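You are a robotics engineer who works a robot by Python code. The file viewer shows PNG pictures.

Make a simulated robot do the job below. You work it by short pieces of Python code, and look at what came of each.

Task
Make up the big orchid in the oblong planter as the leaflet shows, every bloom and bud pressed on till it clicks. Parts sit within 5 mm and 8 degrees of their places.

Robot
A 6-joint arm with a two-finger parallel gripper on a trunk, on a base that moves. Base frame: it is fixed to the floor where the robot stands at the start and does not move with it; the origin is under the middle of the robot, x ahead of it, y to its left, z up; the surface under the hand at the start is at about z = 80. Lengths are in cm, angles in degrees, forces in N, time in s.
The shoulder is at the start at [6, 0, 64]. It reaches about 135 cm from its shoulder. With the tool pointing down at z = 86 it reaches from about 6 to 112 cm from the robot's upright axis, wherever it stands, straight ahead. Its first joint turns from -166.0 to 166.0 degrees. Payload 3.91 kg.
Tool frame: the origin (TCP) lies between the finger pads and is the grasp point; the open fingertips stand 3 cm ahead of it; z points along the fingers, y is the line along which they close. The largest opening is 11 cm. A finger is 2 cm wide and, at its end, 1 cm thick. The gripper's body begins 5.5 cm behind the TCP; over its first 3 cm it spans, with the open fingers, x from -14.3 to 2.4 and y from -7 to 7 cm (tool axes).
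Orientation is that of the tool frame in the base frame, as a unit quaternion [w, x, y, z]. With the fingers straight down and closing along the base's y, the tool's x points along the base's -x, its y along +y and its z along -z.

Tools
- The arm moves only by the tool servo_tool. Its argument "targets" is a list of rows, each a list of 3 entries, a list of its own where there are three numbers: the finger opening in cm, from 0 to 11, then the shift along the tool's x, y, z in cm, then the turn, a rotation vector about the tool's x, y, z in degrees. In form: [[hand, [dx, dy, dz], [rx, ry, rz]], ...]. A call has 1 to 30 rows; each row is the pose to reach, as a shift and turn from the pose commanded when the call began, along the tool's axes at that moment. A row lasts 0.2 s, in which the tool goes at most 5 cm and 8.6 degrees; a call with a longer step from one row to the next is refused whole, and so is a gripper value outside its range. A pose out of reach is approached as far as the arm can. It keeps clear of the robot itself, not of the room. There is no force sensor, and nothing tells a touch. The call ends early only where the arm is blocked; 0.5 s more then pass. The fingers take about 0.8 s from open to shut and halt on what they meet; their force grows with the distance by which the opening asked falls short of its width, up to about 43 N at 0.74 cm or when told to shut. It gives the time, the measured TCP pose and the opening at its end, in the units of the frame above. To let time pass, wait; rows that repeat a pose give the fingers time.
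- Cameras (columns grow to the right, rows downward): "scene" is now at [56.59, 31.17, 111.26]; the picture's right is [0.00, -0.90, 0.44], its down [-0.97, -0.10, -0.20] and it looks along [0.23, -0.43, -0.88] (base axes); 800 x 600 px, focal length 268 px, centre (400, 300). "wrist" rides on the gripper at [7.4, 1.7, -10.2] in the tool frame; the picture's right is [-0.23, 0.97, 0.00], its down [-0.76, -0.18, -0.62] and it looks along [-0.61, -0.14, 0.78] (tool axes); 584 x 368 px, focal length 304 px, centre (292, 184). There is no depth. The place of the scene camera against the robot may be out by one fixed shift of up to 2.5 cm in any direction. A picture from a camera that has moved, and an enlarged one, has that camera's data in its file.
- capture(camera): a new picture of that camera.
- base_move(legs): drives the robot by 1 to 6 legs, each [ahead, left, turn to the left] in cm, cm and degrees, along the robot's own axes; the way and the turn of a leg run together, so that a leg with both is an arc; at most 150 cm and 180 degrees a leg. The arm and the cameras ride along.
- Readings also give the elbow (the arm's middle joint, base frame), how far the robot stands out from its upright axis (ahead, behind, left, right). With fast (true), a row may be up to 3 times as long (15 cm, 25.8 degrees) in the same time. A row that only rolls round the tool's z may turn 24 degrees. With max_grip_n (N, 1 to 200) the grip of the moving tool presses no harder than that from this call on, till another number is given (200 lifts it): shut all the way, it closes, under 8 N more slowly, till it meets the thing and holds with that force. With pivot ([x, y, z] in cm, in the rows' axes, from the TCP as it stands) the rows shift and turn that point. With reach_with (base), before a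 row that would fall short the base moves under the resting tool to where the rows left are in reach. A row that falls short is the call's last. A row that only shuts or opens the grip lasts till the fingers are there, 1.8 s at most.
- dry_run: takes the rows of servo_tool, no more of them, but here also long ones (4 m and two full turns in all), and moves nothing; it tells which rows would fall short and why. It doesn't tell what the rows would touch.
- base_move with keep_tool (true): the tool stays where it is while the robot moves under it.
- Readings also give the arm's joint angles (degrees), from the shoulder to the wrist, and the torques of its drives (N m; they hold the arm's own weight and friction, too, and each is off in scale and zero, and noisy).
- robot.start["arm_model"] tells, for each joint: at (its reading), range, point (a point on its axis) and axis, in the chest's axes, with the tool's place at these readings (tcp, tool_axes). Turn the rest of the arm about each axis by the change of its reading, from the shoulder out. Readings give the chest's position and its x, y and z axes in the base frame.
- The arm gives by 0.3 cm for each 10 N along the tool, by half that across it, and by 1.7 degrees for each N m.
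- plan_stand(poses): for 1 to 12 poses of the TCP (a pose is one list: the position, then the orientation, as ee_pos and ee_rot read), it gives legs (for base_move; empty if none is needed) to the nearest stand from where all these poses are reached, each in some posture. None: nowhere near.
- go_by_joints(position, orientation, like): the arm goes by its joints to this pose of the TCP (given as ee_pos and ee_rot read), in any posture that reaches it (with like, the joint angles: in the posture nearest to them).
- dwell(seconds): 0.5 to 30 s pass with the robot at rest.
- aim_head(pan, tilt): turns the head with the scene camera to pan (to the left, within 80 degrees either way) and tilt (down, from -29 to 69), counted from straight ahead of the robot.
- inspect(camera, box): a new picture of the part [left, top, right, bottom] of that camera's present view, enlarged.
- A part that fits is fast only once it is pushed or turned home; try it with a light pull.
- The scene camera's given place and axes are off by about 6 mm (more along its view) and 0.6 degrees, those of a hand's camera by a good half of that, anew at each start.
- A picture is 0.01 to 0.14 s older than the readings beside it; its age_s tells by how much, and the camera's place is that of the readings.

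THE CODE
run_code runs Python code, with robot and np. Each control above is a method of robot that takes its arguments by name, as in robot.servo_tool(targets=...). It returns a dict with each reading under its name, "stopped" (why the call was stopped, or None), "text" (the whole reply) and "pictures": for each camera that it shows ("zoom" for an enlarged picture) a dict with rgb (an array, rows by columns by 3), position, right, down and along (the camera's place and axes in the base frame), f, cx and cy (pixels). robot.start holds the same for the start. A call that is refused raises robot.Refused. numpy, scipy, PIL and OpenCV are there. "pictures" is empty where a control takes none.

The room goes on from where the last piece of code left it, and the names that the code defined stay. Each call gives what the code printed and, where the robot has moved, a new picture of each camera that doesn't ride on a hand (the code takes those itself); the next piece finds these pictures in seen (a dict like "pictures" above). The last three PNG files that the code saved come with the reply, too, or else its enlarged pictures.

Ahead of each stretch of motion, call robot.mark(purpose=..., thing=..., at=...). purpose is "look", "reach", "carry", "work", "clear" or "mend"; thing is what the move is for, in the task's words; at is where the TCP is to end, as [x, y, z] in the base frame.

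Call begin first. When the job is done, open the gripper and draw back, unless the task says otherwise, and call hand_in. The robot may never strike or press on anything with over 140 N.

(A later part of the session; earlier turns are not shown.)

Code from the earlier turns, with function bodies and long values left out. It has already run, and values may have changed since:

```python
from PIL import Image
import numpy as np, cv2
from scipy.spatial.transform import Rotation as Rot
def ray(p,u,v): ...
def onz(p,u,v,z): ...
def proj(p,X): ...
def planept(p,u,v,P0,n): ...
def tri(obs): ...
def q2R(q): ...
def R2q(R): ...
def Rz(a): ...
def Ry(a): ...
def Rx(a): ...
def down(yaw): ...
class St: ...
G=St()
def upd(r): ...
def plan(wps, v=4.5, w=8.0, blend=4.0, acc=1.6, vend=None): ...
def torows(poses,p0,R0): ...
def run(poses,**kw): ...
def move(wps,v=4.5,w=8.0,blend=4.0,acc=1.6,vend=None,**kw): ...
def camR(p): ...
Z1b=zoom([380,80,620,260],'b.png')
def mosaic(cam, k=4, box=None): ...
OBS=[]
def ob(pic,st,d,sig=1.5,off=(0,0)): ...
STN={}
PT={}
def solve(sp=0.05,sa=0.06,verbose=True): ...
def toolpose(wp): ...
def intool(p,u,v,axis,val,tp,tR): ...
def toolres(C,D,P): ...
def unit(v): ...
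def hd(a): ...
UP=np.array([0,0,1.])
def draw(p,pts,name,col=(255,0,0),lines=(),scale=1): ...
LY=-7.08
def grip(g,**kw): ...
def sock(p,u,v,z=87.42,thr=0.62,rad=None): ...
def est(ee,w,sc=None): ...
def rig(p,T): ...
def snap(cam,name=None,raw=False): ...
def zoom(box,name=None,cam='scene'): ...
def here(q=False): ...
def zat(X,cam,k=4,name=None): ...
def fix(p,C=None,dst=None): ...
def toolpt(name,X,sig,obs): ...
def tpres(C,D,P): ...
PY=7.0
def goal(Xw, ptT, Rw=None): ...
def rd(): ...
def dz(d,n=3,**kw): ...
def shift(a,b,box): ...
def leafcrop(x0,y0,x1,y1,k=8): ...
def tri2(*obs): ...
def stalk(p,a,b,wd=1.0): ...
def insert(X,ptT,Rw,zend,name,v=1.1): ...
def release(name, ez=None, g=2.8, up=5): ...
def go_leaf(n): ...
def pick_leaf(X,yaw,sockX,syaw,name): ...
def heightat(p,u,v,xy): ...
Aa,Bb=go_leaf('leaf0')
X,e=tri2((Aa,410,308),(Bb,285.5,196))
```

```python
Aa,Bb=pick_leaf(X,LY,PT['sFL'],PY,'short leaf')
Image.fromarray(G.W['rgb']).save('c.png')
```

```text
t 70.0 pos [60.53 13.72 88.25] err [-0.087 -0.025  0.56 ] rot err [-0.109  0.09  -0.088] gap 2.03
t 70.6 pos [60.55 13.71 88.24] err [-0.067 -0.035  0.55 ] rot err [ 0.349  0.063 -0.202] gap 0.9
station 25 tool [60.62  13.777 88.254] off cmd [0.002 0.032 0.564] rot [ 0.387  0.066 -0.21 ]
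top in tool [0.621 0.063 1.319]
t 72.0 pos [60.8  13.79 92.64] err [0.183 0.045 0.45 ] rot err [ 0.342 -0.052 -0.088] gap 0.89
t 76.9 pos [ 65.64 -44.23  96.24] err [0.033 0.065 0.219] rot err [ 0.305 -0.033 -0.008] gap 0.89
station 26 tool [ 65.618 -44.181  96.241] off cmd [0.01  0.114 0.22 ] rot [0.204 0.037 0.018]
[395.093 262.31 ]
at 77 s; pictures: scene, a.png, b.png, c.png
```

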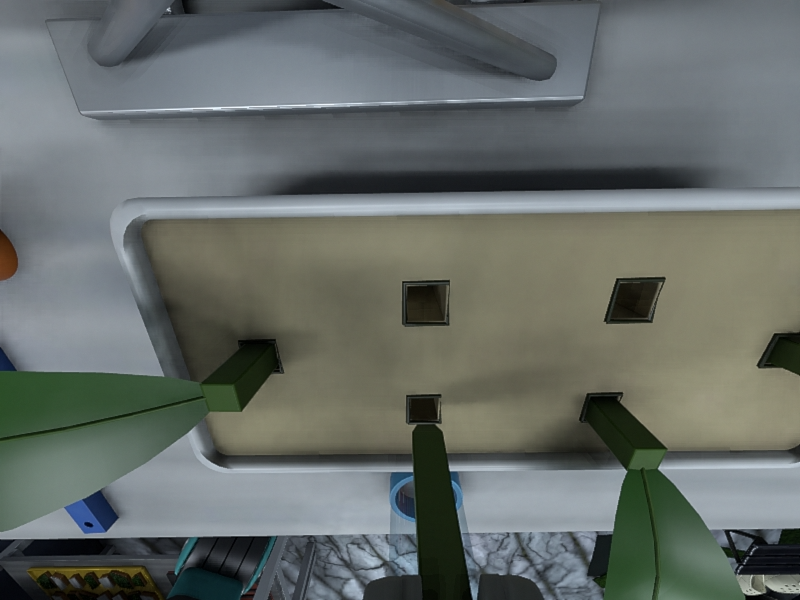

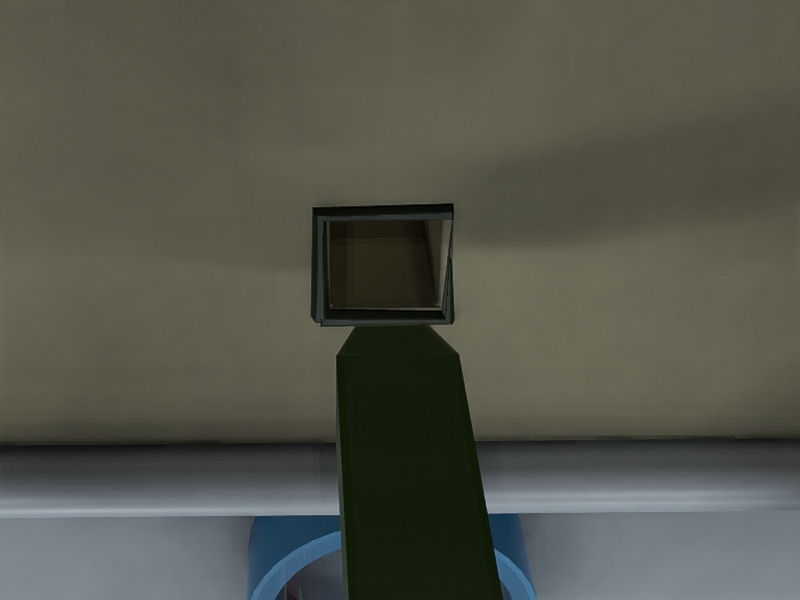

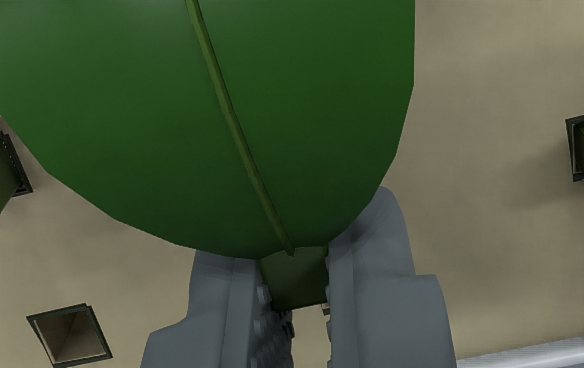

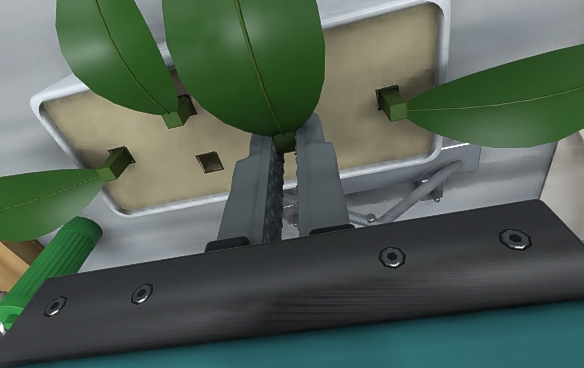

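```python
print(stalk(Aa,(336.5,356),(459.5,354)))
X=onz(fix(Aa),385,266,87.41);print(X,G.tR.T@(X-G.tp),PT['sFL'])
print('tops',tri2((G.W,174,119.5),(G.S,646,459)),tri2((G.W,396,112),(G.S,223,398)))
Ab=zoom([380,250,700,490]);cL=sock(Ab,*proj(fix(Ab),PT['sBL']));cR=sock(Ab,*proj(fix(Ab),PT['sBR']));print(cL,cR)
ob(Ab,G.st,dict(sBL=cL[0],sBR=cR[0]),2.5);ob(Bb,G.st,dict(sBR=(69.5,335.5)),2.5);ob(Aa,G.st,dict(sFL=(383.5,265)),3)
rd()
insert(X,np.array([0.45,0,7.55]),down(PY)@Ry(1.8),90.55,'short leaf')
```

```text
(array([ 0.1  , -0.009,  7.233]), array([-0.126,  0.016,  7.013]))
[ 64.827 -44.293  87.41 ] [ 0.611 -0.046  8.846] [ 64.906 -44.381  87.434]
tops (array([ 65.642, -51.109,  89.645]), [0.02, 0.02]) (array([ 66.658, -38.061,  89.627]), [0.06, 0.06])
(array([114.164, 135.275]), array([ 69.316, -43.723,  87.42 ]), array([1.675, 1.66 ]), 7.81485652923584) (array([635.301, 128.221]), array([ 70.157, -50.694,  87.42 ]), array([1.676, 1.71 ]), 7.851889133453369)
   z cmd 96.02 meas 96.24 torq [-3.14, -22.96, 1.03, -27.43, 0.16, -0.03, -0.23]
t 78.5 pos [ 65.49 -44.21  90.87] err [-0.009  0.113  0.54 ] rot err [0.283 0.538 0.009] gap 0.9
   z cmd 90.33 meas 90.87 torq [-4.64, -18.83, 1.79, -21.91, 0.75, -0.94, -0.16]
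station 27 tool [ 65.555 -44.238  90.905] off cmd [0.056 0.085 0.574] rot [0.222 0.421 0.003]
at 79 s; pictures: scene, 229_zoom.png
```

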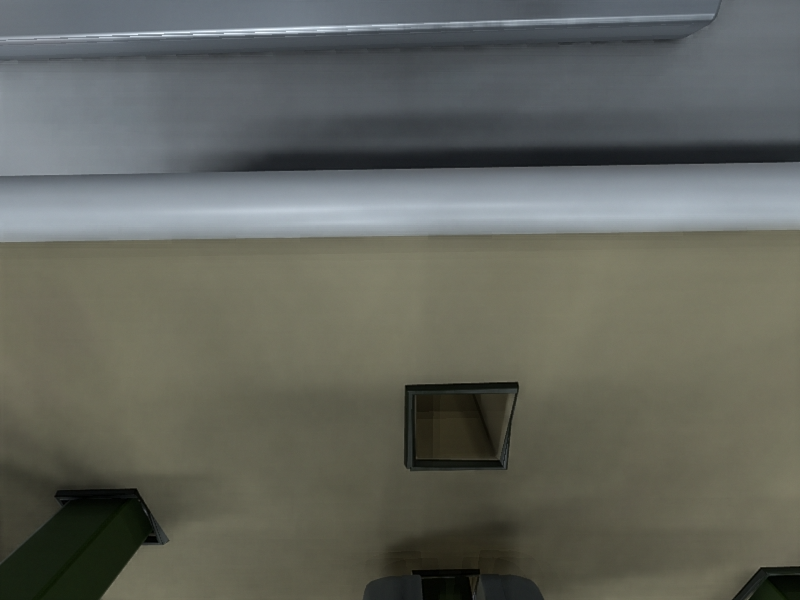

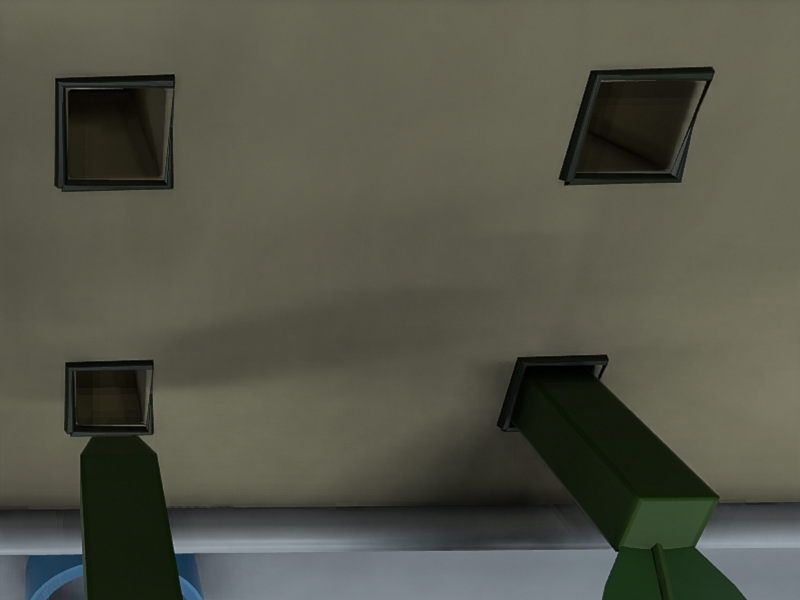

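```python
OBS[:]=[o for o in OBS if not(o[0] in('Sbud','Sn3','Sn1') and o[5]==0)]
for n in('Sbud','Sn3','Sn1'): PT.pop(n,None)
for o in OBS: o[1]['st']=o[5]
sd=solve(sp=0.07,sa=0.1,verbose=False)
for n in PT:
    if n[0] in 'TSs': print(n,PT[n],sd[n])
dT=unit((PT['Tf3']-PT['Tf1'])*[1,1,0]);dS=unit((PT['Sf3']-PT['Sf1'])*[1,1,0]);print(np.degrees(np.arctan2(-dT[0],dT[1])),np.degrees(np.arctan2(dS[0],-dS[1])))
BY=9.4;bu=hd(BY);bw=hd(BY+90)
q=fix(Z1b,None,STN[1])
def inpl(u,v,F,d,off=0):
    X=planept(q,u,v,F+off*bu,bu);return np.array([(X-F)@d,X[2]])
print('tall',[inpl(u,v,PT['Tfoot'],bw) for u,v in[(350,372),(400,327),(435,297),(450,280),(455,264),(425,233),(380,203),(335,183),(262,166),(195,162),(130,163),(68,171),(77,147),(91,116)]])
print('short',[inpl(u,v,PT['Sfoot'],-bw) for u,v in[(370,425),(410,398),(440,383),(472,372),(527,368),(565,368),(605,371),(630,377),(655,390),(700,390)]])
print('tall near',[inpl(u,v,PT['Tfoot'],bw,-2.83) for u,v in[(257,170),(406,190),(497,241),(237,200),(207,232)]])
print('short near',[inpl(u,v,PT['Sfoot'],-bw,-2.83) for u,v in[(587,387),(670,389),(715,406),(568,400),(538,414)]])
Image.fromarray(cv2.resize(Z1b['rgb'][170:500,200:740],None,fx=2,fy=2,interpolation=cv2.INTER_CUBIC)).save('a.png')
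```

```text
rms 0.6074906256625074 bad [('lfdiv', 0, 'scene', array([-2.3, -0.3])), ('lbFR', 2, 'wrist', array([-2.3,  0.1])), ('leaf2', 4, 'scene', array([-2.3,  0.2])), ('sFR', 15, 'wrist', array([-2.7,  0.8])), ('lfBL', 24, 'scene', array([ 3.2, -1.2]))]
sBL [ 69.357 -43.815  87.453] [0.045 0.047 0.068]
sBR [ 70.19  -50.753  87.444] [0.048 0.055 0.072]
sFL [ 64.91  -44.344  87.463] [0.046 0.046 0.066]
sFR [ 65.74  -51.301  87.428] [0.05  0.058 0.071]
sL [ 66.669 -38.107  87.462] [0.044 0.05  0.062]
sR [ 68.927 -56.947  87.446] [0.055 0.101 0.092]
spout [ 50.662 -46.918  96.547] [0.058 0.136 0.125]
Sf1 [ 95.737 -53.299  98.351] [0.161 0.241 0.127]
Sf2 [ 96.647 -58.747  99.896] [0.174 0.277 0.128]
Sf3 [ 97.54  -64.198 100.032] [0.189 0.318 0.132]
Sfoot [ 92.633 -51.716  87.246] [0.157 0.251 0.151]
Tbud [ 88.564 -26.931 104.639] [0.106 0.103 0.098]
Tf1 [ 94.27  -44.124 104.83 ] [0.142 0.179 0.111]
Tf2 [ 93.365 -38.648 106.389] [0.132 0.15  0.107]
Tf3 [ 92.515 -33.249 106.526] [0.123 0.127 0.104]
Tfoot [ 91.785 -46.58   87.275] [0.148 0.22  0.145]
Ttip [ 88.688 -27.169 102.52 ] [0.104 0.106 0.099]
sbNL [ 86.202 -40.188  84.634] [0.122 0.185 0.139]
9.163546703356594 9.392962005431665
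tall [array([ 0.115, 94.977]), array([ 0.413, 98.567]), array([  0.505, 100.701]), array([  0.789, 101.768]), array([  1.472, 102.616]), array([  4.433, 103.685]), array([  7.614, 104.431]), array([ 10.097, 104.725]), array([ 13.284, 104.611]), array([ 15.703, 104.106]), array([ 17.851, 103.46 ]), array([ 19.718, 102.6  ]), array([ 19.858, 103.548]), array([ 19.955, 104.71 ])]
short [array([ 0.199, 90.783]), array([ 0.341, 93.623]), array([ 0.898, 95.178]), array([ 1.908, 96.395]), array([ 4.993, 97.369]), array([ 7.455, 97.857]), array([10.466, 98.167]), array([12.922, 98.059]), array([16.447, 97.393]), array([19.918, 98.037])]
tall near [array([ 15.971, 106.887]), array([ 10.508, 107.58 ]), array([  5.005, 106.661]), array([ 15.841, 105.715]), array([ 15.983, 104.279])]
short near [array([  4.746, 100.141]), array([ 10.312, 100.998]), array([ 15.745, 100.326]), array([ 4.932, 98.991]), array([ 4.522, 97.581])]
at 79 s; pictures: a.png
```

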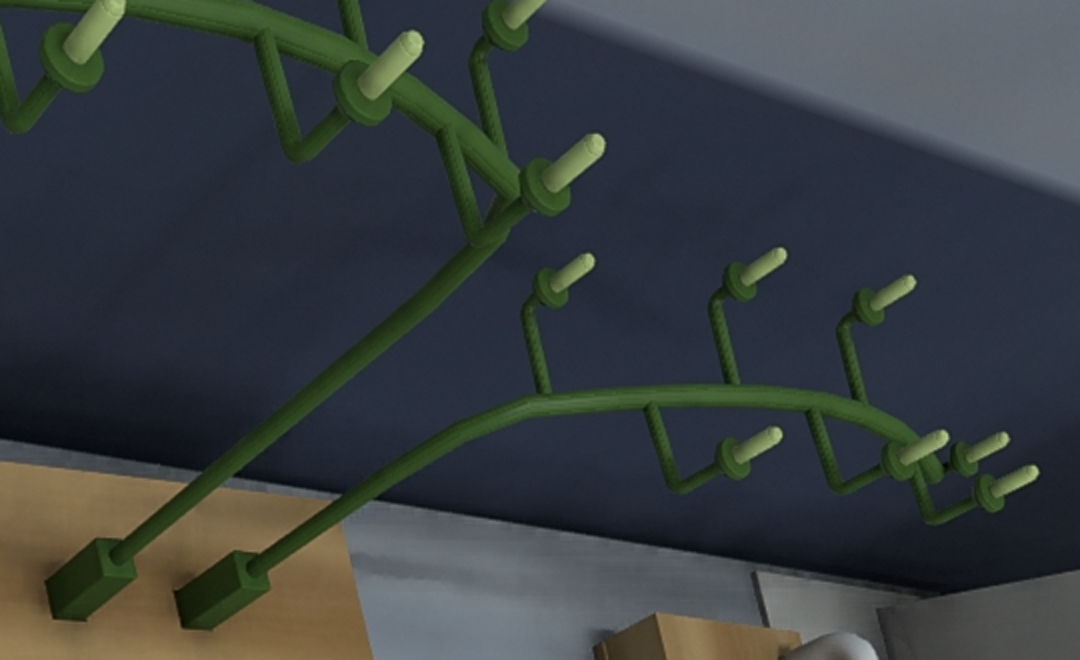

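```python
def dry(wps):
    poses=[(np.array(p,float),R,3) for p,R in wps]
    r=robot.dry_run(targets=torows(poses,G.p,G.R));print(r['text'][:900])
Gs=PT['Sfoot']-6.2*bw;print(Gs)
Rs_=down(BY+90)
dry([(np.r_[G.p[:2],110],down(50)),(np.r_[Gs[:2]-[8,0],110],Rs_),(np.r_[Gs[:2],100],Rs_),(np.r_[Gs[:2],104],Rs_),(np.r_[Gs[:2],106],Rs_),(np.r_[Gs[:2],108],Rs_),(np.r_[Gs[:2],110],Rs_)])
Gt=PT['Tfoot']+0.6*bw;Rt_=down(BY-90)
dry([(np.r_[G.p[:2],110],down(0)),(np.r_[Gt[:2],104],Rt_),(np.r_[Gt[:2],110],Rt_),(np.r_[Gt[:2],113],Rt_),(np.r_[Gt[:2],116],Rt_),(np.r_[Gt[:2]-[7,0],122],Rt_),(np.r_[Gt[:2]-[10,0],124],Rt_)])
```

```text
[ 93.646 -57.832  87.246]
would fall short: row 6, 7 (row 6: joint 5 at its end (1 is at the shoulder); short by 0.8 cm and 0.0 degrees; no clear posture reaches the last pose from here; it does with the base 20.0 cm ahead and 0.0 to the left; it does with the tool turned by [-17.0, -24.0, 0.0] degrees about the base axes; with reach_with the robot looks for a place from which the rows are in reach)
would fall short: row 5, 6, 7 (row 5: joint 5 at its end (1 is at the shoulder); short by 2.0 cm and 0.0 degrees; no clear posture reaches the last pose from here; it does with the base 20.0 cm ahead and 0.0 to the left; it does with the tool turned by [5.0, -30.0, 0.0] degrees about the base axes; with reach_with the robot looks for a place from which the rows are in reach)
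at 79 s; pictures: scene
```

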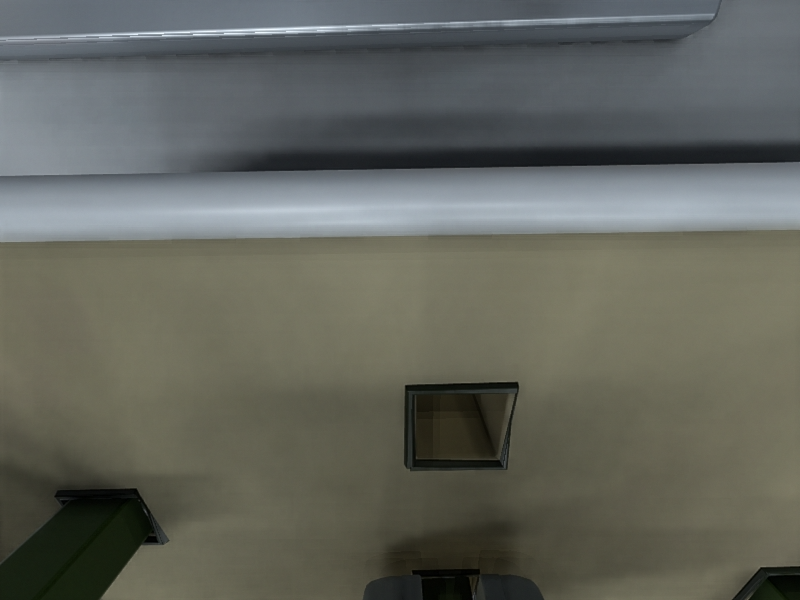

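```python
def release(name,rel,g=2.8):
    robot.mark(purpose='clear',thing=name,at=list(G.tp+UP*8))
    run([(G.p+UP*rel,G.R,g)])
release('short leaf',0.25)
robot.mark(purpose='reach',thing='short stem',at=[93.65,-57.8,99.7])
pa=G.p.copy()
move([(pa+UP*6,None,2.8),(np.r_[pa[:2]+[1,-1],107.5],down(35),None),([82,-56,108],Rs_,None),(np.r_[Gs[:2],105.6],None,2.2)],blend=3)
here();print(G.last['joint angles'],G.last['stands out'])
MS=mosaic('scene',2);MW=mosaic('wrist',2,(0,0,584,280))
Image.fromarray(MS['rgb']).save('a.png');Image.fromarray(MW['rgb']).save('b.png')
```

```text
t 79.5 pos [ 65.49 -44.1   90.92] err [-0.009  0.223  0.34 ] rot err [ 0.318 -0.034  0.01 ] gap 2.81
t 84.1 pos [ 93.78 -57.88 105.87] err [ 0.134 -0.048  0.27 ] rot err [ 0.384  0.276 -0.23 ] gap 2.22
station 28 tool [ 93.873 -57.937 105.912] off cmd [ 0.227 -0.105  0.312] rot [ 0.329  0.251 -0.272]
[25.8, 44.2, 0.0, 24.9, 0.2, 110.9, -124.7] [98.0, 30.4, 30.5, 51.3]
at 84 s; pictures: scene, a.png, b.png
```

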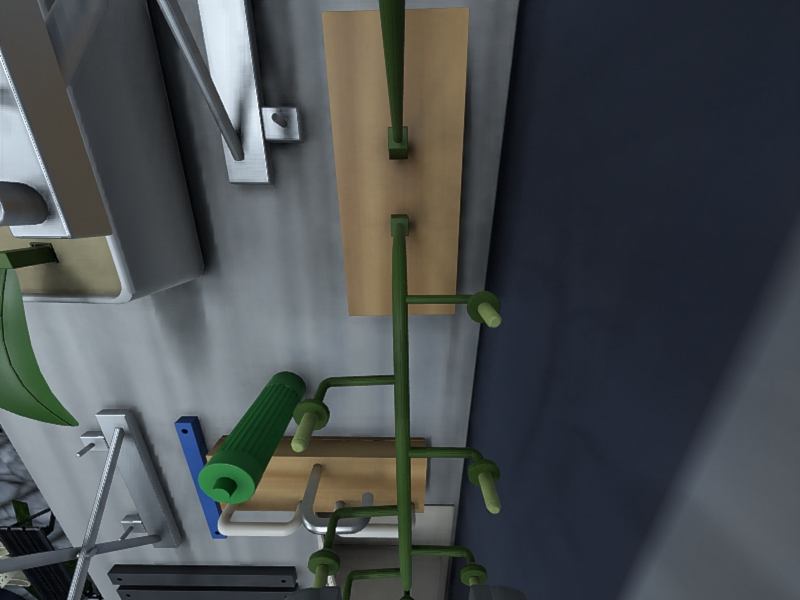

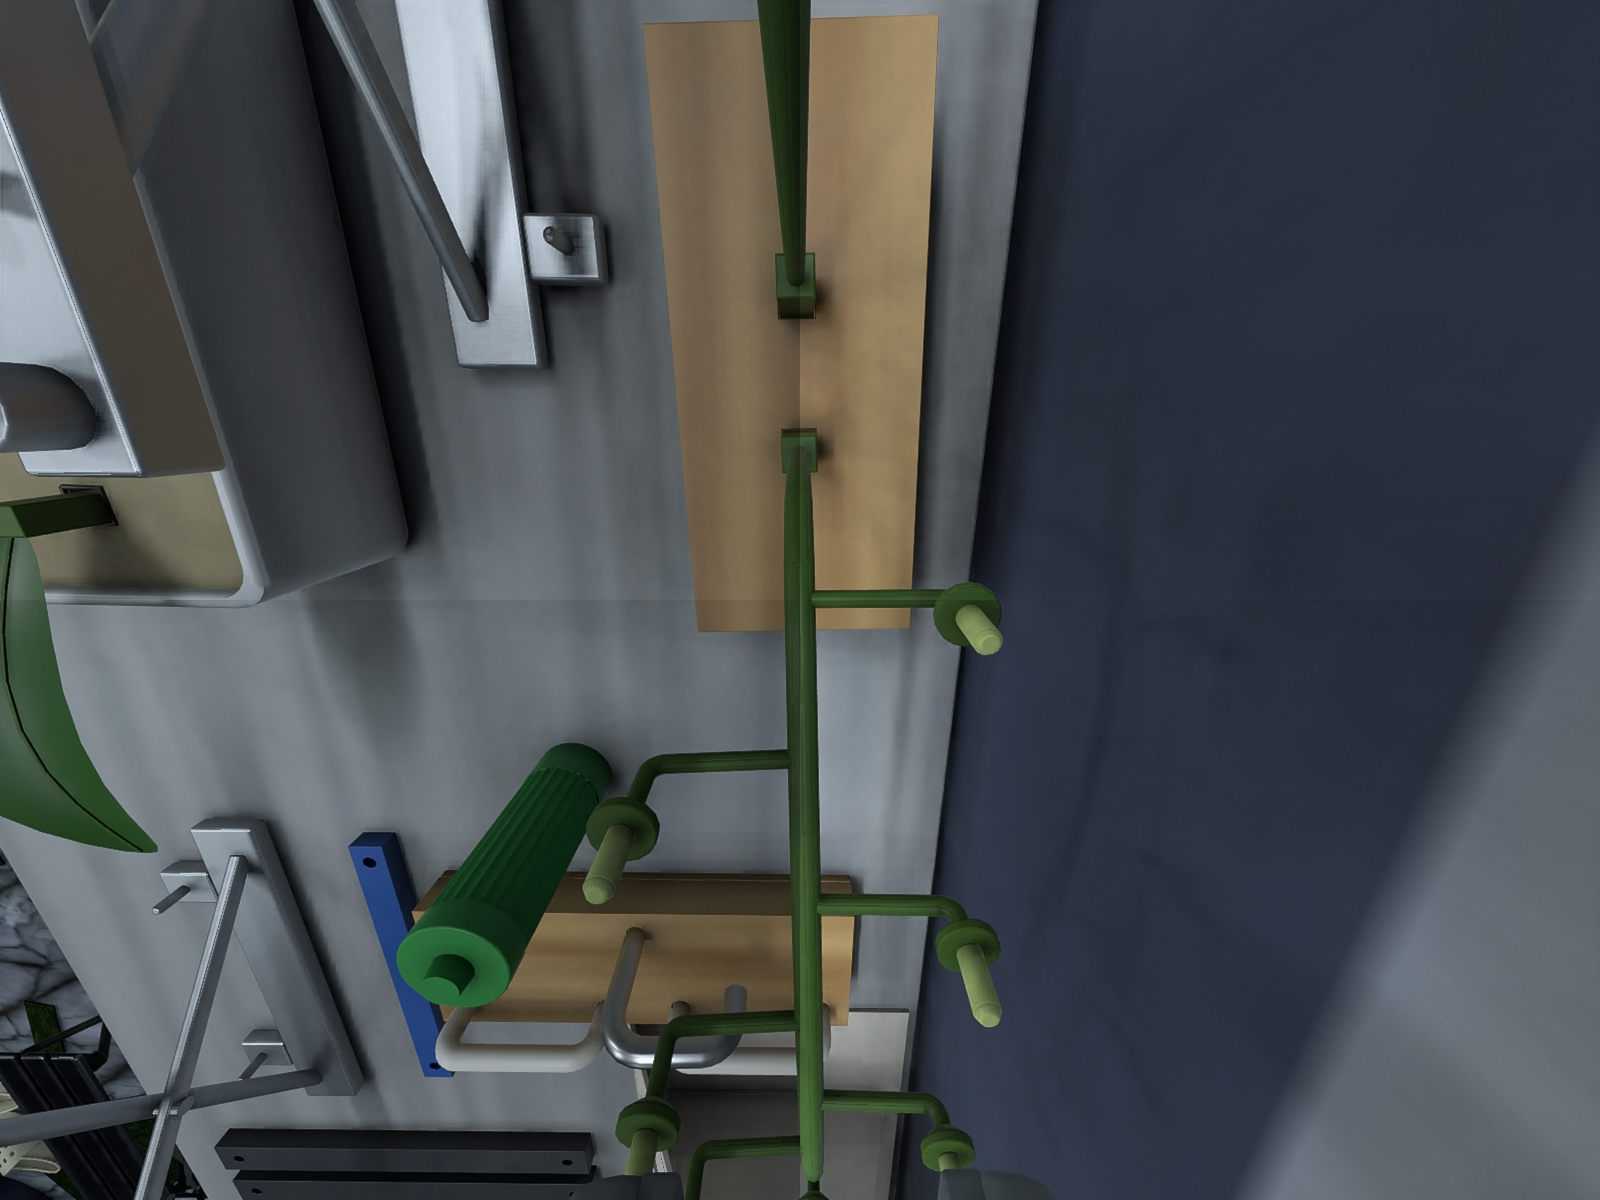

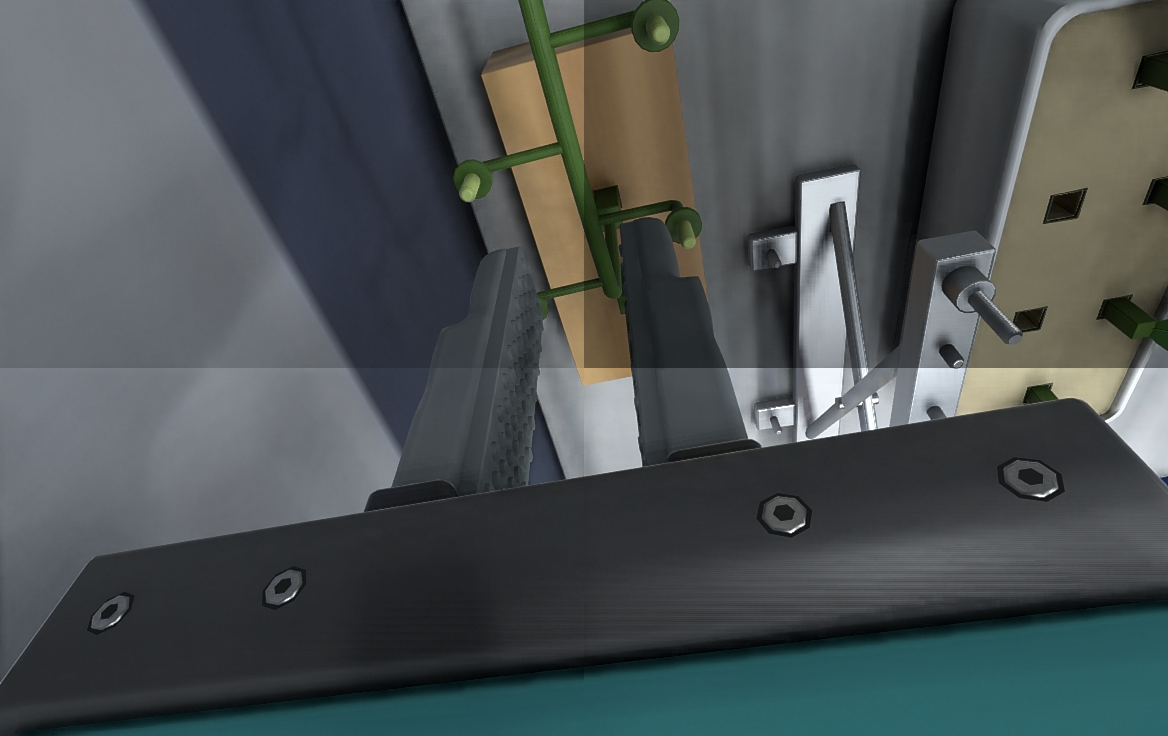

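```python
J={}
for n,a,b in [('Sn1',(598,888),(687,240)),('Sf2',(988,1013),(467,193)),('Sn1c',(623,828),(684,226)),('Sf2c',(968,946),(473,179)),('b1',(799,599),(611,284)),('b2',(803,759),(592,220)),('b3',(806,903),(571,147)),('b4',(809,1020),(540,43)),('blk',(910,628),(483,74)),('pin',(550,235),(774,262))]:
    X,e=tri2((MS,*a),(MW,*b));J[n]=X;d=X-PT['Sfoot'];print(n,X,e,'a,lat',round(-d@bw,2),round(d@bu,2),'tool',G.tR.T@(X-G.tp))
print('foot',onz(fix(MS),799.5,453,87.25),onz(fix(MS),795.5,272,87.25),PT['Sfoot'],PT['Tfoot'])
print('Sf1',onz(fix(MS),987,640,98.35),PT['Sf1'],PT['Sf2'])
print('edge',onz(fix(MS),1037,0,80),onz(fix(MS),912,1050,80))
print('rack',[onz(fix(MS),u,v,95.3) for u,v in[(20,474),(140,474)]],onz(fix(MW),1014,337,99.4),PT['rackR'],tri2((MS,140,474),(MW,938,261)))
print('pin',heightat(MW,956,362,PT['rackR']+3.3*unit(PT['rackL']-PT['rackR'])))
```

```text
Sn1 [ 90.856 -57.074 100.086] [0.04, 0.04] a,lat 5.0 -2.63 tool [-1.294  2.822  5.844]
Sf2 [ 96.816 -58.891  99.971] [0.0, 0.0] a,lat 7.76 2.96 tool [ 1.446 -2.775  5.923]
Sn1c [ 90.833 -56.999  99.044] [0.0, 0.0] a,lat 4.92 -2.64 tool [-1.365  2.829  6.887]
Sf2c [ 96.811 -58.848  98.896] [0.0, 0.0] a,lat 7.72 2.96 tool [ 1.41  -2.78   6.998]
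b1 [ 93.087 -53.724  96.632] [0.03, 0.03] a,lat 2.06 0.12 tool [-4.226  0.076  9.308]
b2 [ 93.58  -56.585  97.311] [0.02, 0.02] a,lat 4.96 0.14 tool [-1.327  0.046  8.61 ]
b3 [ 94.015 -59.233  98.042] [0.01, 0.01] a,lat 7.64 0.14 tool [1.351 0.038 7.861]
b4 [ 94.52  -62.023  98.289] [0.03, 0.03] a,lat 10.48 0.18 tool [ 4.185 -0.016  7.597]
blk [ 98.405 -58.401  84.771] [0.05, 0.05] a,lat 7.54 4.6 tool [ 1.311 -4.473 21.118]
pin [ 82.587 -45.675  82.197] [0.12, 0.12] a,lat -7.6 -8.92 tool [-13.746   9.117  23.834]
foot [ 92.829 -51.83   87.25 ] [ 91.974 -46.632  87.25 ] [ 92.633 -51.716  87.246] [ 91.785 -46.58   87.275]
Sf1 [ 95.911 -53.381  98.35 ] [ 95.737 -53.299  98.351] [ 96.647 -58.747  99.896]
edge [ 99.238 -35.23   80.   ] [106.634 -92.095  80.   ]
rack [array([ 78.094, -53.772,  95.3  ]), array([ 80.368, -53.45 ,  95.3  ])] [ 79.842 -52.295  99.4  ] [ 79.729 -52.281  99.479] (array([ 81.022, -53.29 ,  95.872]), [0.02, 0.02])
pin [ 79.383 -48.942  96.571]
at 84 s; pictures: none, as the robot has not moved
```

```python
Xg=(J['b2']+J['b3'])/2
SY=np.degrees(np.arctan2((J['b4']-J['b1'])[0],-(J['b4']-J['b1'])[1]));print(Xg,SY)
p,R=goal(Xg,np.array([0,0,4.0]),down(9.6+90))
move([(p,R,1.6)],v=2)
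here()
Aa=zat(Xg,'scene',3,'a.png');Bb=zat(Xg,'wrist',3,'b.png')
print([proj(fix(Aa),J[n]) for n in('b2','b3')],[proj(fix(Bb),J[n]) for n in('b2','b3')],[G.tR.T@(J[n]-G.tp) for n in('b2','b3')])
```

```text
[ 93.798 -57.909  97.677] 9.797174531816912
t 85.4 pos [ 93.82 -57.88 101.56] err [ 0.25  -0.076  0.195] rot err [ 0.342  0.091 -0.217] gap 1.6
station 29 tool [ 93.82  -57.922 101.473] off cmd [ 0.25  -0.118  0.108] rot [ 0.43  0.21 -0.27]
[array([397.797, 317.311]), array([402.899, 672.299])] [array([309.35 , 238.433]), array([271.587, 118.865])] [array([-1.351,  0.018,  4.164]), array([1.33 , 0.03 , 3.428])]
at 85 s; pictures: scene, a.png, b.png
```

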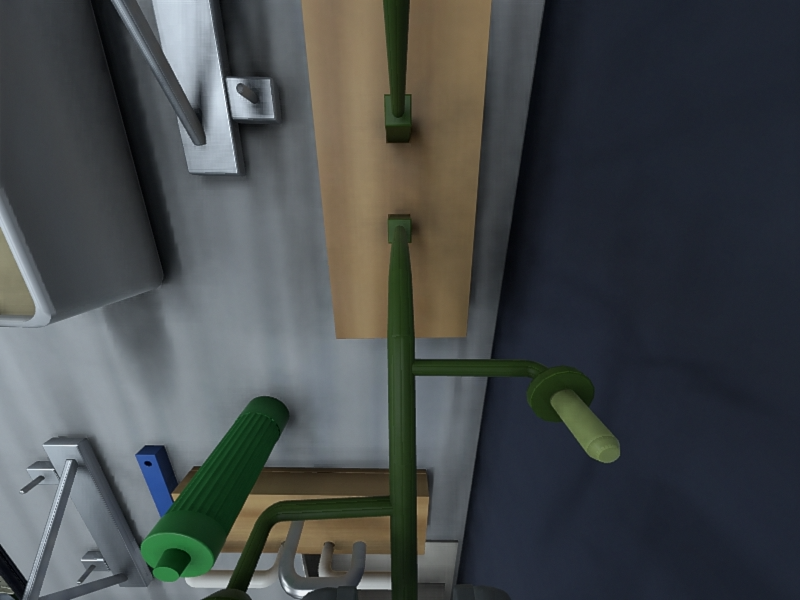

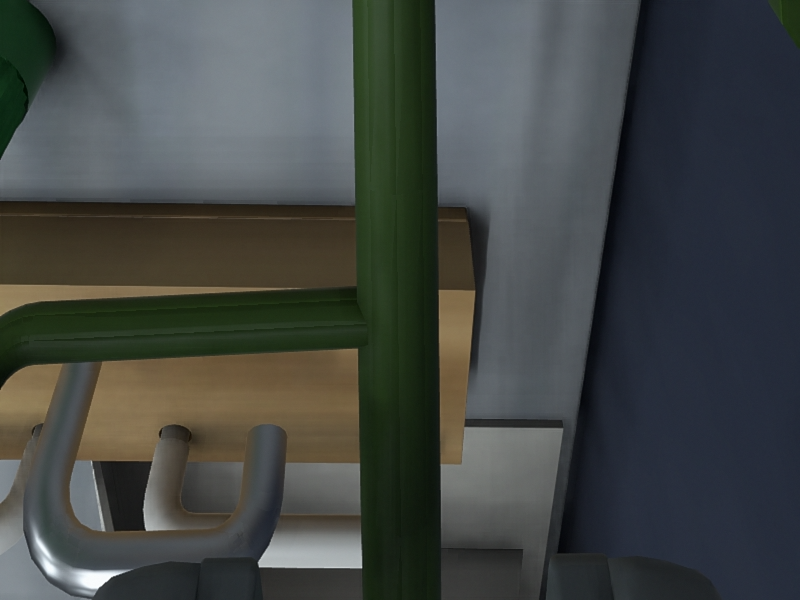

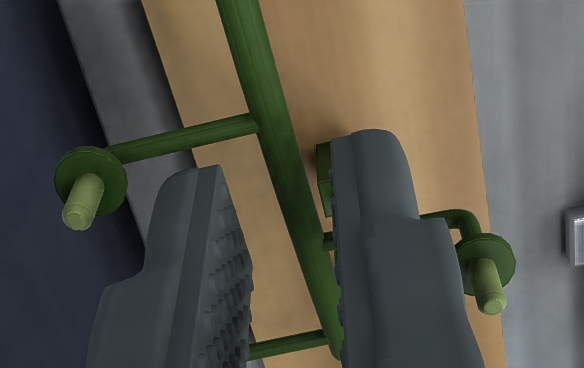

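```python
p,R=goal(Xg,np.array([0,0,1.75]),down(9.6+90))
move([(p,R,1.5)],v=1.2)
grip(0);here()
Tg=G.T
Fa=zoom([330,40,490,160],'a.png');Fb=zoom([330,150,490,270],'b.png')
robot.mark(purpose='carry',thing='short stem',at=[68.6,-37.6,102.3])
rd()
move([(G.p+UP*5.5,None,None)],v=1.6);rd()
here()
Fc=zoom([330,150,490,270],'c.png')
```

```text
t 86.5 pos [ 93.71 -57.86  99.51] err [ 0.162 -0.069  0.191] rot err [-0.055  0.168 -0.216] gap 1.51
t 87.3 pos [ 93.73 -57.88  99.51] err [ 0.182 -0.089  0.191] rot err [ 0.019  0.255 -0.216] gap 0.45
station 30 tool [ 93.743 -57.904  99.473] off cmd [ 0.195 -0.113  0.154] rot [ 0.049  0.248 -0.248]
   z cmd 99.32 meas 99.51 torq [-1.8, -47.33, 1.63, -26.86, 0.2, 0.12, -0.15]
t 88.6 pos [ 93.69 -57.74 104.93] err [0.142 0.051 0.111] rot err [ 0.019  0.255 -0.216] gap 0.45
   z cmd 104.82 meas 104.93 torq [-1.87, -46.94, 1.47, -25.99, 0.01, 0.4, -0.2]
station 31 tool [ 93.599 -57.74  104.997] off cmd [0.052 0.051 0.178] rot [ 0.052  0.194 -0.222]
at 89 s; pictures: scene, a.png, b.png, c.png
```

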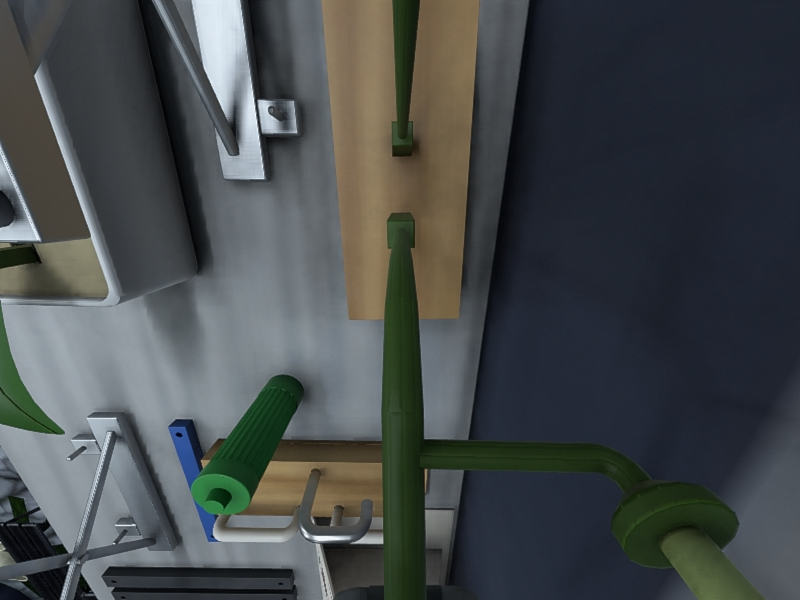

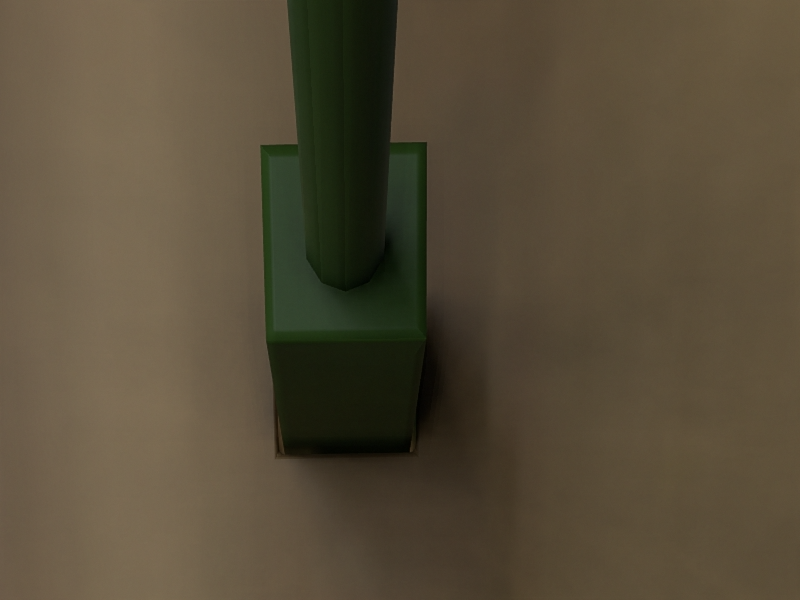

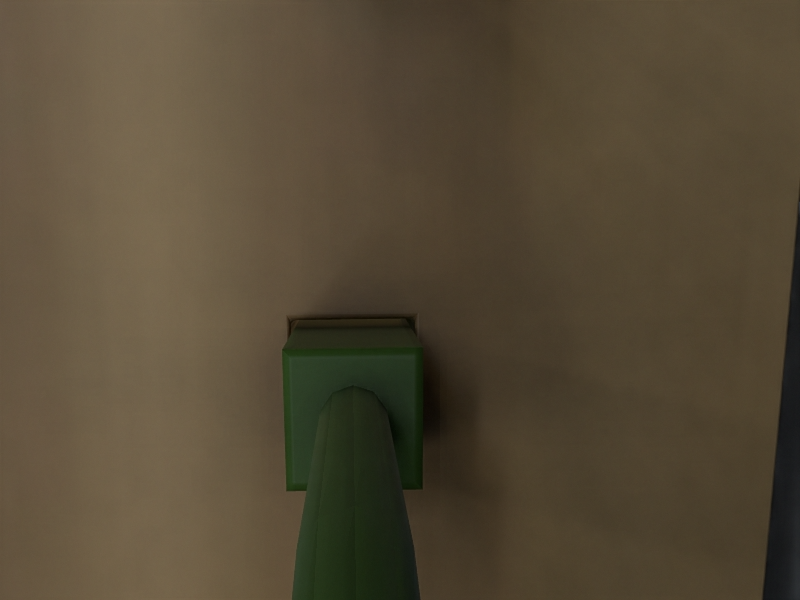

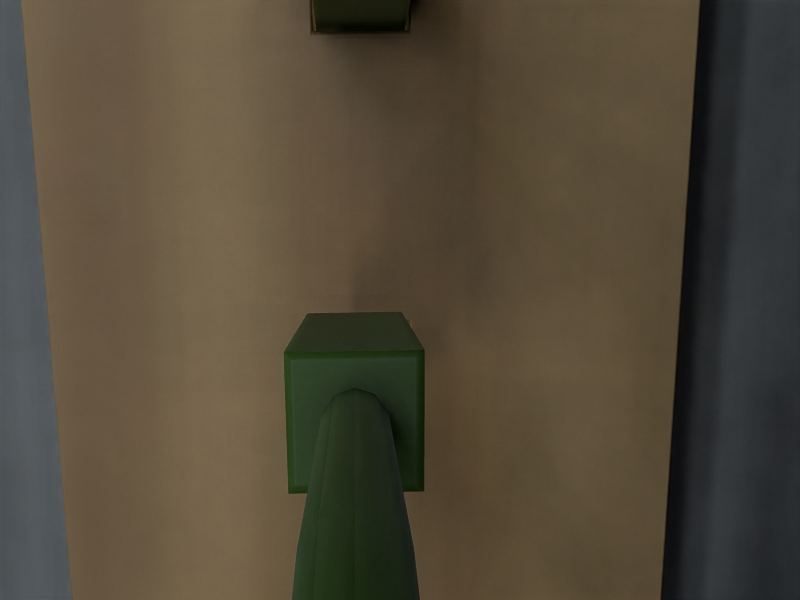

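```python
zt=Tg[0][2]-87.25
top=np.array([intool(Fc,*uv,2,zt,*G.T) for uv in[(285,351),(424,349),(424,491),(289,493)]]);print(top,top.mean(0),np.linalg.norm(top[0]-top[1]),np.linalg.norm(top[1]-top[2]))
def edge_depth(p,a,b,wd):
    A_=intool(p,*a,2,15,*p['ee']);B_=intool(p,*b,2,15,*p['ee']);c=p['ee'][1].T@(fix(p)['position']-p['ee'][0])
    k=wd/np.linalg.norm(A_-B_);return c+k*((A_+B_)/2-c)
wd=np.linalg.norm(top[0]-top[1])
print(edge_depth(Fc,(285,351),(424,349),wd),edge_depth(Fc,(307,313),(402,312),wd))
def pplan(wps,piv,**kw):
    # plan for a tool-fixed point piv
    p0=G.p.copy();G.p=p0+G.R@piv
    try: ps=plan(wps,**kw)
    finally: G.p=p0
    return [(p-R@piv,R,g) for p,R,g in ps]
def dryp(poses):
    st=max(1,int(np.ceil(len(poses)/30)));ps=poses[::-1][::st][::-1]
    print(len(poses),robot.dry_run(targets=torows(ps,G.p,G.R))['text'][:400])
piv=np.array([-6.3,0,19.0]);f0=G.p+G.R@piv;print(f0)
sBL=np.array([69.34,-43.76,87.42])
wp=[(f0+[-2.5,-.4,3],None,None),(np.r_[87,-52.5,93],down(80),None),(np.r_[84.5,-51,99],down(35),None),(np.r_[75,-46.5,99.5],down(-45),None),(np.r_[sBL[:2],96.5],down(PY-90),None),(sBL+UP*1.6,None,None)]
ps=pplan(wp,piv,v=3.5,w=7.5,blend=2.5);dryp(ps)
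for p,R,g in ps[::2]: print(p,p+R@piv,p+R@[13.7,0,1.4])
```

```text
[[-6.815  0.532 12.223]
 [-6.809 -0.663 12.223]
 [-5.598 -0.662 12.223]
 [-5.603  0.538 12.223]] [-6.206 -0.064 12.223] 1.1943841705381377 1.2113269905276782
[-6.812 -0.066 12.223] [-6.979 -0.096 17.938]
[ 92.538 -51.727  85.769]
30 would fall short: row 27, 28, 29, 30 (row 27: joint 6 at its end (1 is at the shoulder); short by 0.4 cm and 124.0 degrees; another posture of the arm reaches the last pose; with reach_with the robot looks for a place from which the rows are in reach)
[ 92.717 -57.924 105.816] [ 91.707 -51.859  86.766] [ 95.07  -71.431 104.525]
[ 89.066 -58.476 109.436] [ 88.863 -52.271  90.405] [ 89.591 -72.173 108.102]
[ 85.565 -58.545 112.278] [ 86.919 -52.392  93.278] [ 82.622 -71.925 110.878]
[ 83.196 -57.547 114.266] [ 86.056 -51.933  95.266] [ 76.977 -69.754 112.866]
[ 81.063 -56.159 116.212] [ 85.245 -51.447  97.212] [ 71.969 -66.405 114.812]
[ 79.064 -54.417 117.885] [ 84.299 -50.911  98.885] [ 67.682 -62.042 116.485]
[ 76.678 -52.187 118.099] [ 82.626 -50.113  99.099] [ 63.742 -56.697 116.699]
[ 74.614 -49.8   118.19 ] [ 80.894 -49.292  99.19 ] [ 60.959 -50.906 116.79 ]
[ 72.956 -47.381 118.281] [ 79.161 -48.471  99.281] [ 59.462 -45.01  116.881]
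[ 71.697 -45.032 118.372] [ 77.428 -47.65   99.372] [ 59.237 -39.338 116.972]
[ 70.809 -42.852 118.463] [ 75.695 -46.829  99.463] [ 60.185 -34.202 117.063]
[ 69.972 -40.789 117.81 ] [ 73.698 -45.87   98.81 ] [ 61.87  -29.742 116.41 ]
[ 69.198 -38.962 116.658] [ 71.524 -44.817  97.658] [ 64.141 -26.23  115.258]
[ 68.792 -37.618 114.941] [ 69.568 -43.87   95.941] [ 67.106 -24.022 113.541]
[ 68.572 -37.507 109.324] [ 69.34  -43.76   90.324] [ 66.903 -23.909 107.924]
at 89 s; pictures: scene
```

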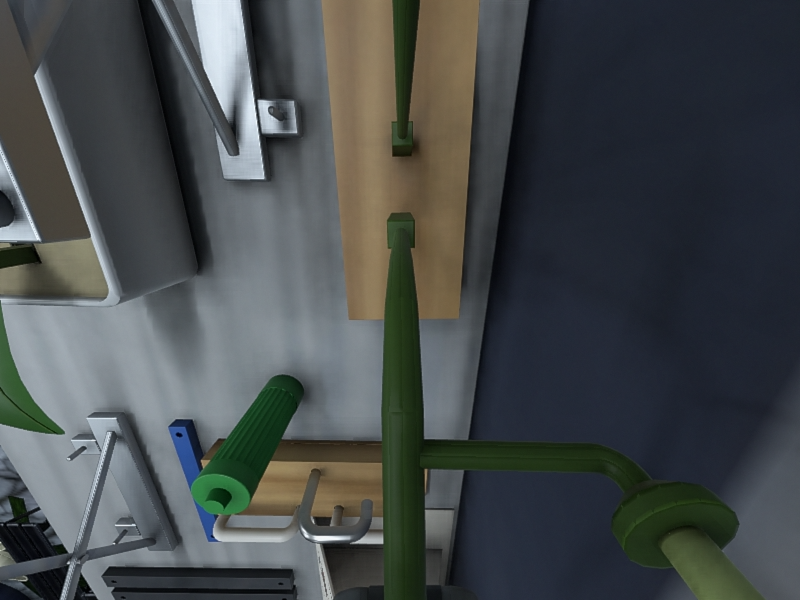

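```python
def torows(poses,p0,R0):
    rows=[];prev=np.zeros(3)
    for p,R,g in poses:
        rv=np.degrees(Rot.from_matrix(R0.T@R).as_rotvec());a=np.linalg.norm(rv)
        if a>1e-6:
            alt=rv*(a-360)/a
            if np.linalg.norm(alt-prev)<np.linalg.norm(rv-prev): rv=alt
        prev=rv
        rows.append([float(np.clip(g,0,11)),[float(x) for x in R0.T@(p-p0)],[float(x) for x in rv]])
    return rows
def reach_ok(poses):
    st=max(1,int(np.ceil(len(poses)/30)));ps=poses[::-1][::st][::-1]
    t=robot.dry_run(targets=torows(ps,G.p,G.R))['text'];print(len(poses),t[:300]);return 'would fall short' not in t
def run(poses,**kw):
    n=len(poses);k=int(np.ceil(n/30));m=int(np.ceil(n/k))
    for i in range(0,n,m):
        ch=poses[i:i+m]
        r=robot.servo_tool(targets=torows(ch,G.p,G.R),**kw)
        G.p,G.R,G.g=ch[-1][0].copy(),ch[-1][1].copy(),ch[-1][2]
        upd(r)
        if r['stopped']:
            print('STOPPED',r['stopped'],r['text']); G.p,G.R=G.mp.copy(),G.mR.copy(); raise RuntimeError('stopped')
    e=np.degrees(Rot.from_matrix(G.mR@G.R.T).as_rotvec())
    print('t',r['t'],'pos',G.mp,'err',G.mp-G.p,'rot err',e,'gap',r['finger_gap'])
    return r
piv=np.array([-6.4,-0.1,18.6]);f0=G.p+G.R@piv
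Rf=down(PY-90)@Ry(1.7)
wp=[(f0+[-2.5,-.4,3],None,None),(np.r_[87,-52.5,93.3],down(80),None),(np.r_[84.5,-51,99],down(35),None),(np.r_[75,-46.5,99.5],down(-45),None),(np.r_[sBL[:2],96.5],Rf,None),(sBL+UP*1.4,None,None)]
ps=pplan(wp,piv,v=3.6,w=7.8,blend=2.5)
if reach_ok(ps):
    run(ps);here()
    Aa=zat(sBL,'scene',5,'a.png');Bb=zat(sBL+UP*2.5,'wrist',3,'b.png');Image.fromarray(G.W['rgb']).save('c.png')
```

```text
29 every row is in reach
t 94.9 pos [ 68.64 -37.82 107.83] err [-0.087  0.126  0.228] rot err [0.072 0.223 0.136] gap 0.45
station 32 tool [ 68.638 -37.908 107.934] off cmd [-0.089  0.038  0.332] rot [0.043 0.172 0.169]
at 95 s; pictures: scene, a.png, b.png, c.png
```

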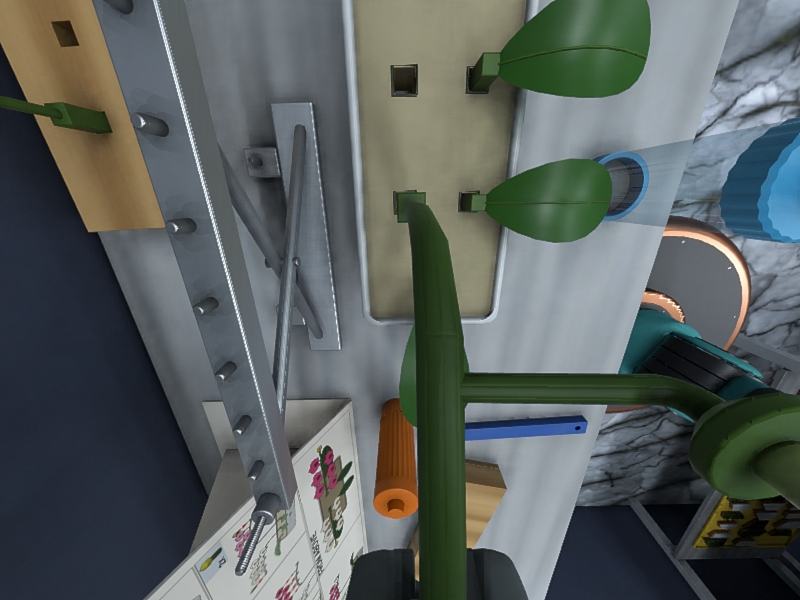

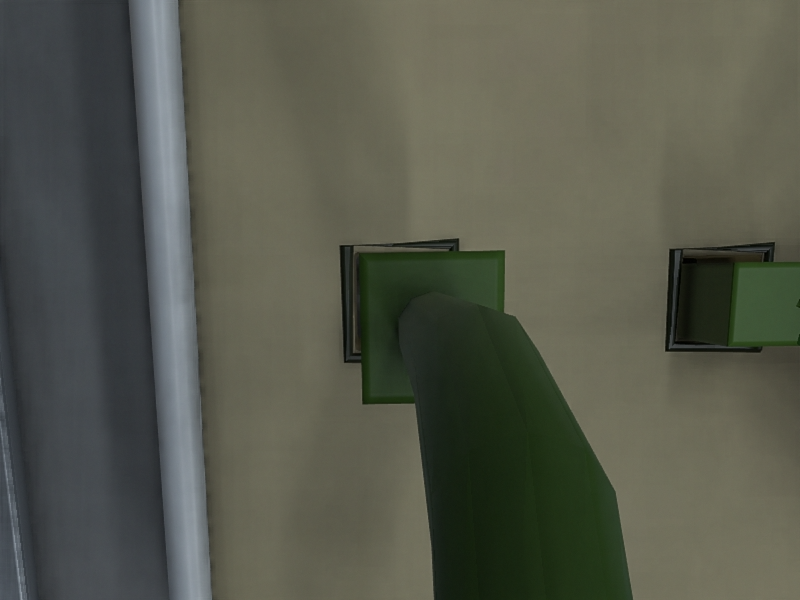

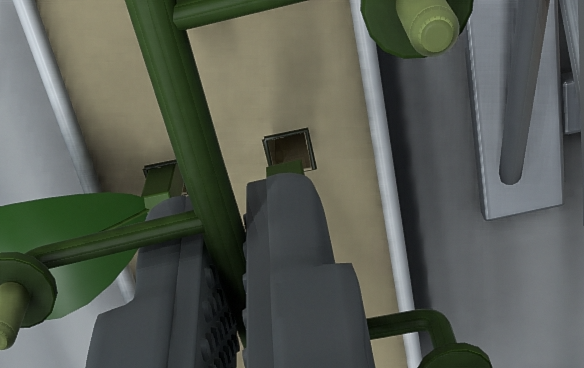

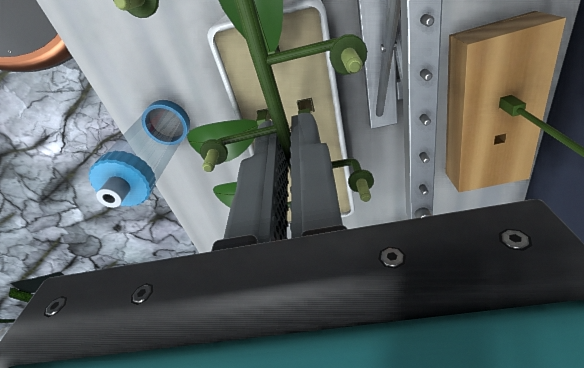

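```python
top=np.array([intool(Aa,*uv,2,12.22,*G.T) for uv in[(359.5,252),(504,250),(362,405)]]);print(top,(top[1]+top[2])/2)
X1=onz(fix(Aa),401,301,87.42);X2=onz(fix(Bb),289.5,152,87.42);print(X1,X2,tri2((Aa,401,301),(Bb,289.5,152)),G.tR.T@(X1-G.tp))
Bc=zoom([260,75,357,136],'b.png','wrist')
Ac=zoom([340,20,473,120]);c=sock(Ac,*proj(fix(Ac),PT['sBR']));print(c)
```

```text
[[-6.804  0.548 12.22 ]
 [-6.797 -0.652 12.22 ]
 [-5.581  0.554 12.22 ]] [-6.189 -0.049 12.22 ]
[ 69.356 -43.729  87.42 ] [ 69.365 -43.688  87.42 ] (array([ 69.359, -43.727,  87.329]), [0.01, 0.01]) [-6.493  0.046 20.323]
(array([387.781, 366.77 ]), array([ 70.187, -50.62 ,  87.42 ]), array([1.662, 1.648]), 7.502994537353516)
at 95 s; pictures: b.png
```

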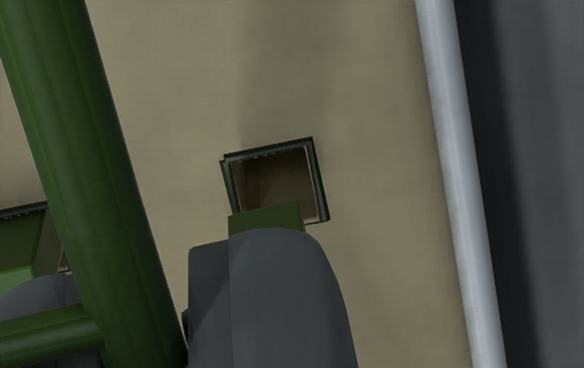

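```python
print([intool(Bc,*uv,0,-5.77,*G.T) for uv in[(229,215),(298,201)]])
rd()
insert(np.array([69.36,-43.72,87.42]),np.array([-6.38,-0.08,18.6]),Rf,102.7,'short stem',v=0.9)
Aa=zat(sBL,'scene',5,'a.png')
Bb=zat(sBL+UP*1,'wrist',5,'b.png')
```

```text
[array([-5.77 , -0.649, 18.087]), array([-5.77 ,  0.499, 18.034])]
   z cmd 107.60 meas 107.83 torq [-2.55, -23.68, 1.47, -27.29, -0.05, 0.06, -0.2]
t 96.6 pos [ 68.76 -37.93 102.6 ] err [-0.058  0.036  0.232] rot err [ 0.144 -0.083 -0.187] gap 0.45
   z cmd 102.37 meas 102.60 torq [-3.05, -23.59, 1.76, -27.29, 0.07, 0.04, -0.27]
station 33 tool [ 68.788 -37.872 102.671] off cmd [-0.03   0.094  0.303] rot [ 0.121 -0.142 -0.148]
at 97 s; pictures: scene, a.png, b.png
```

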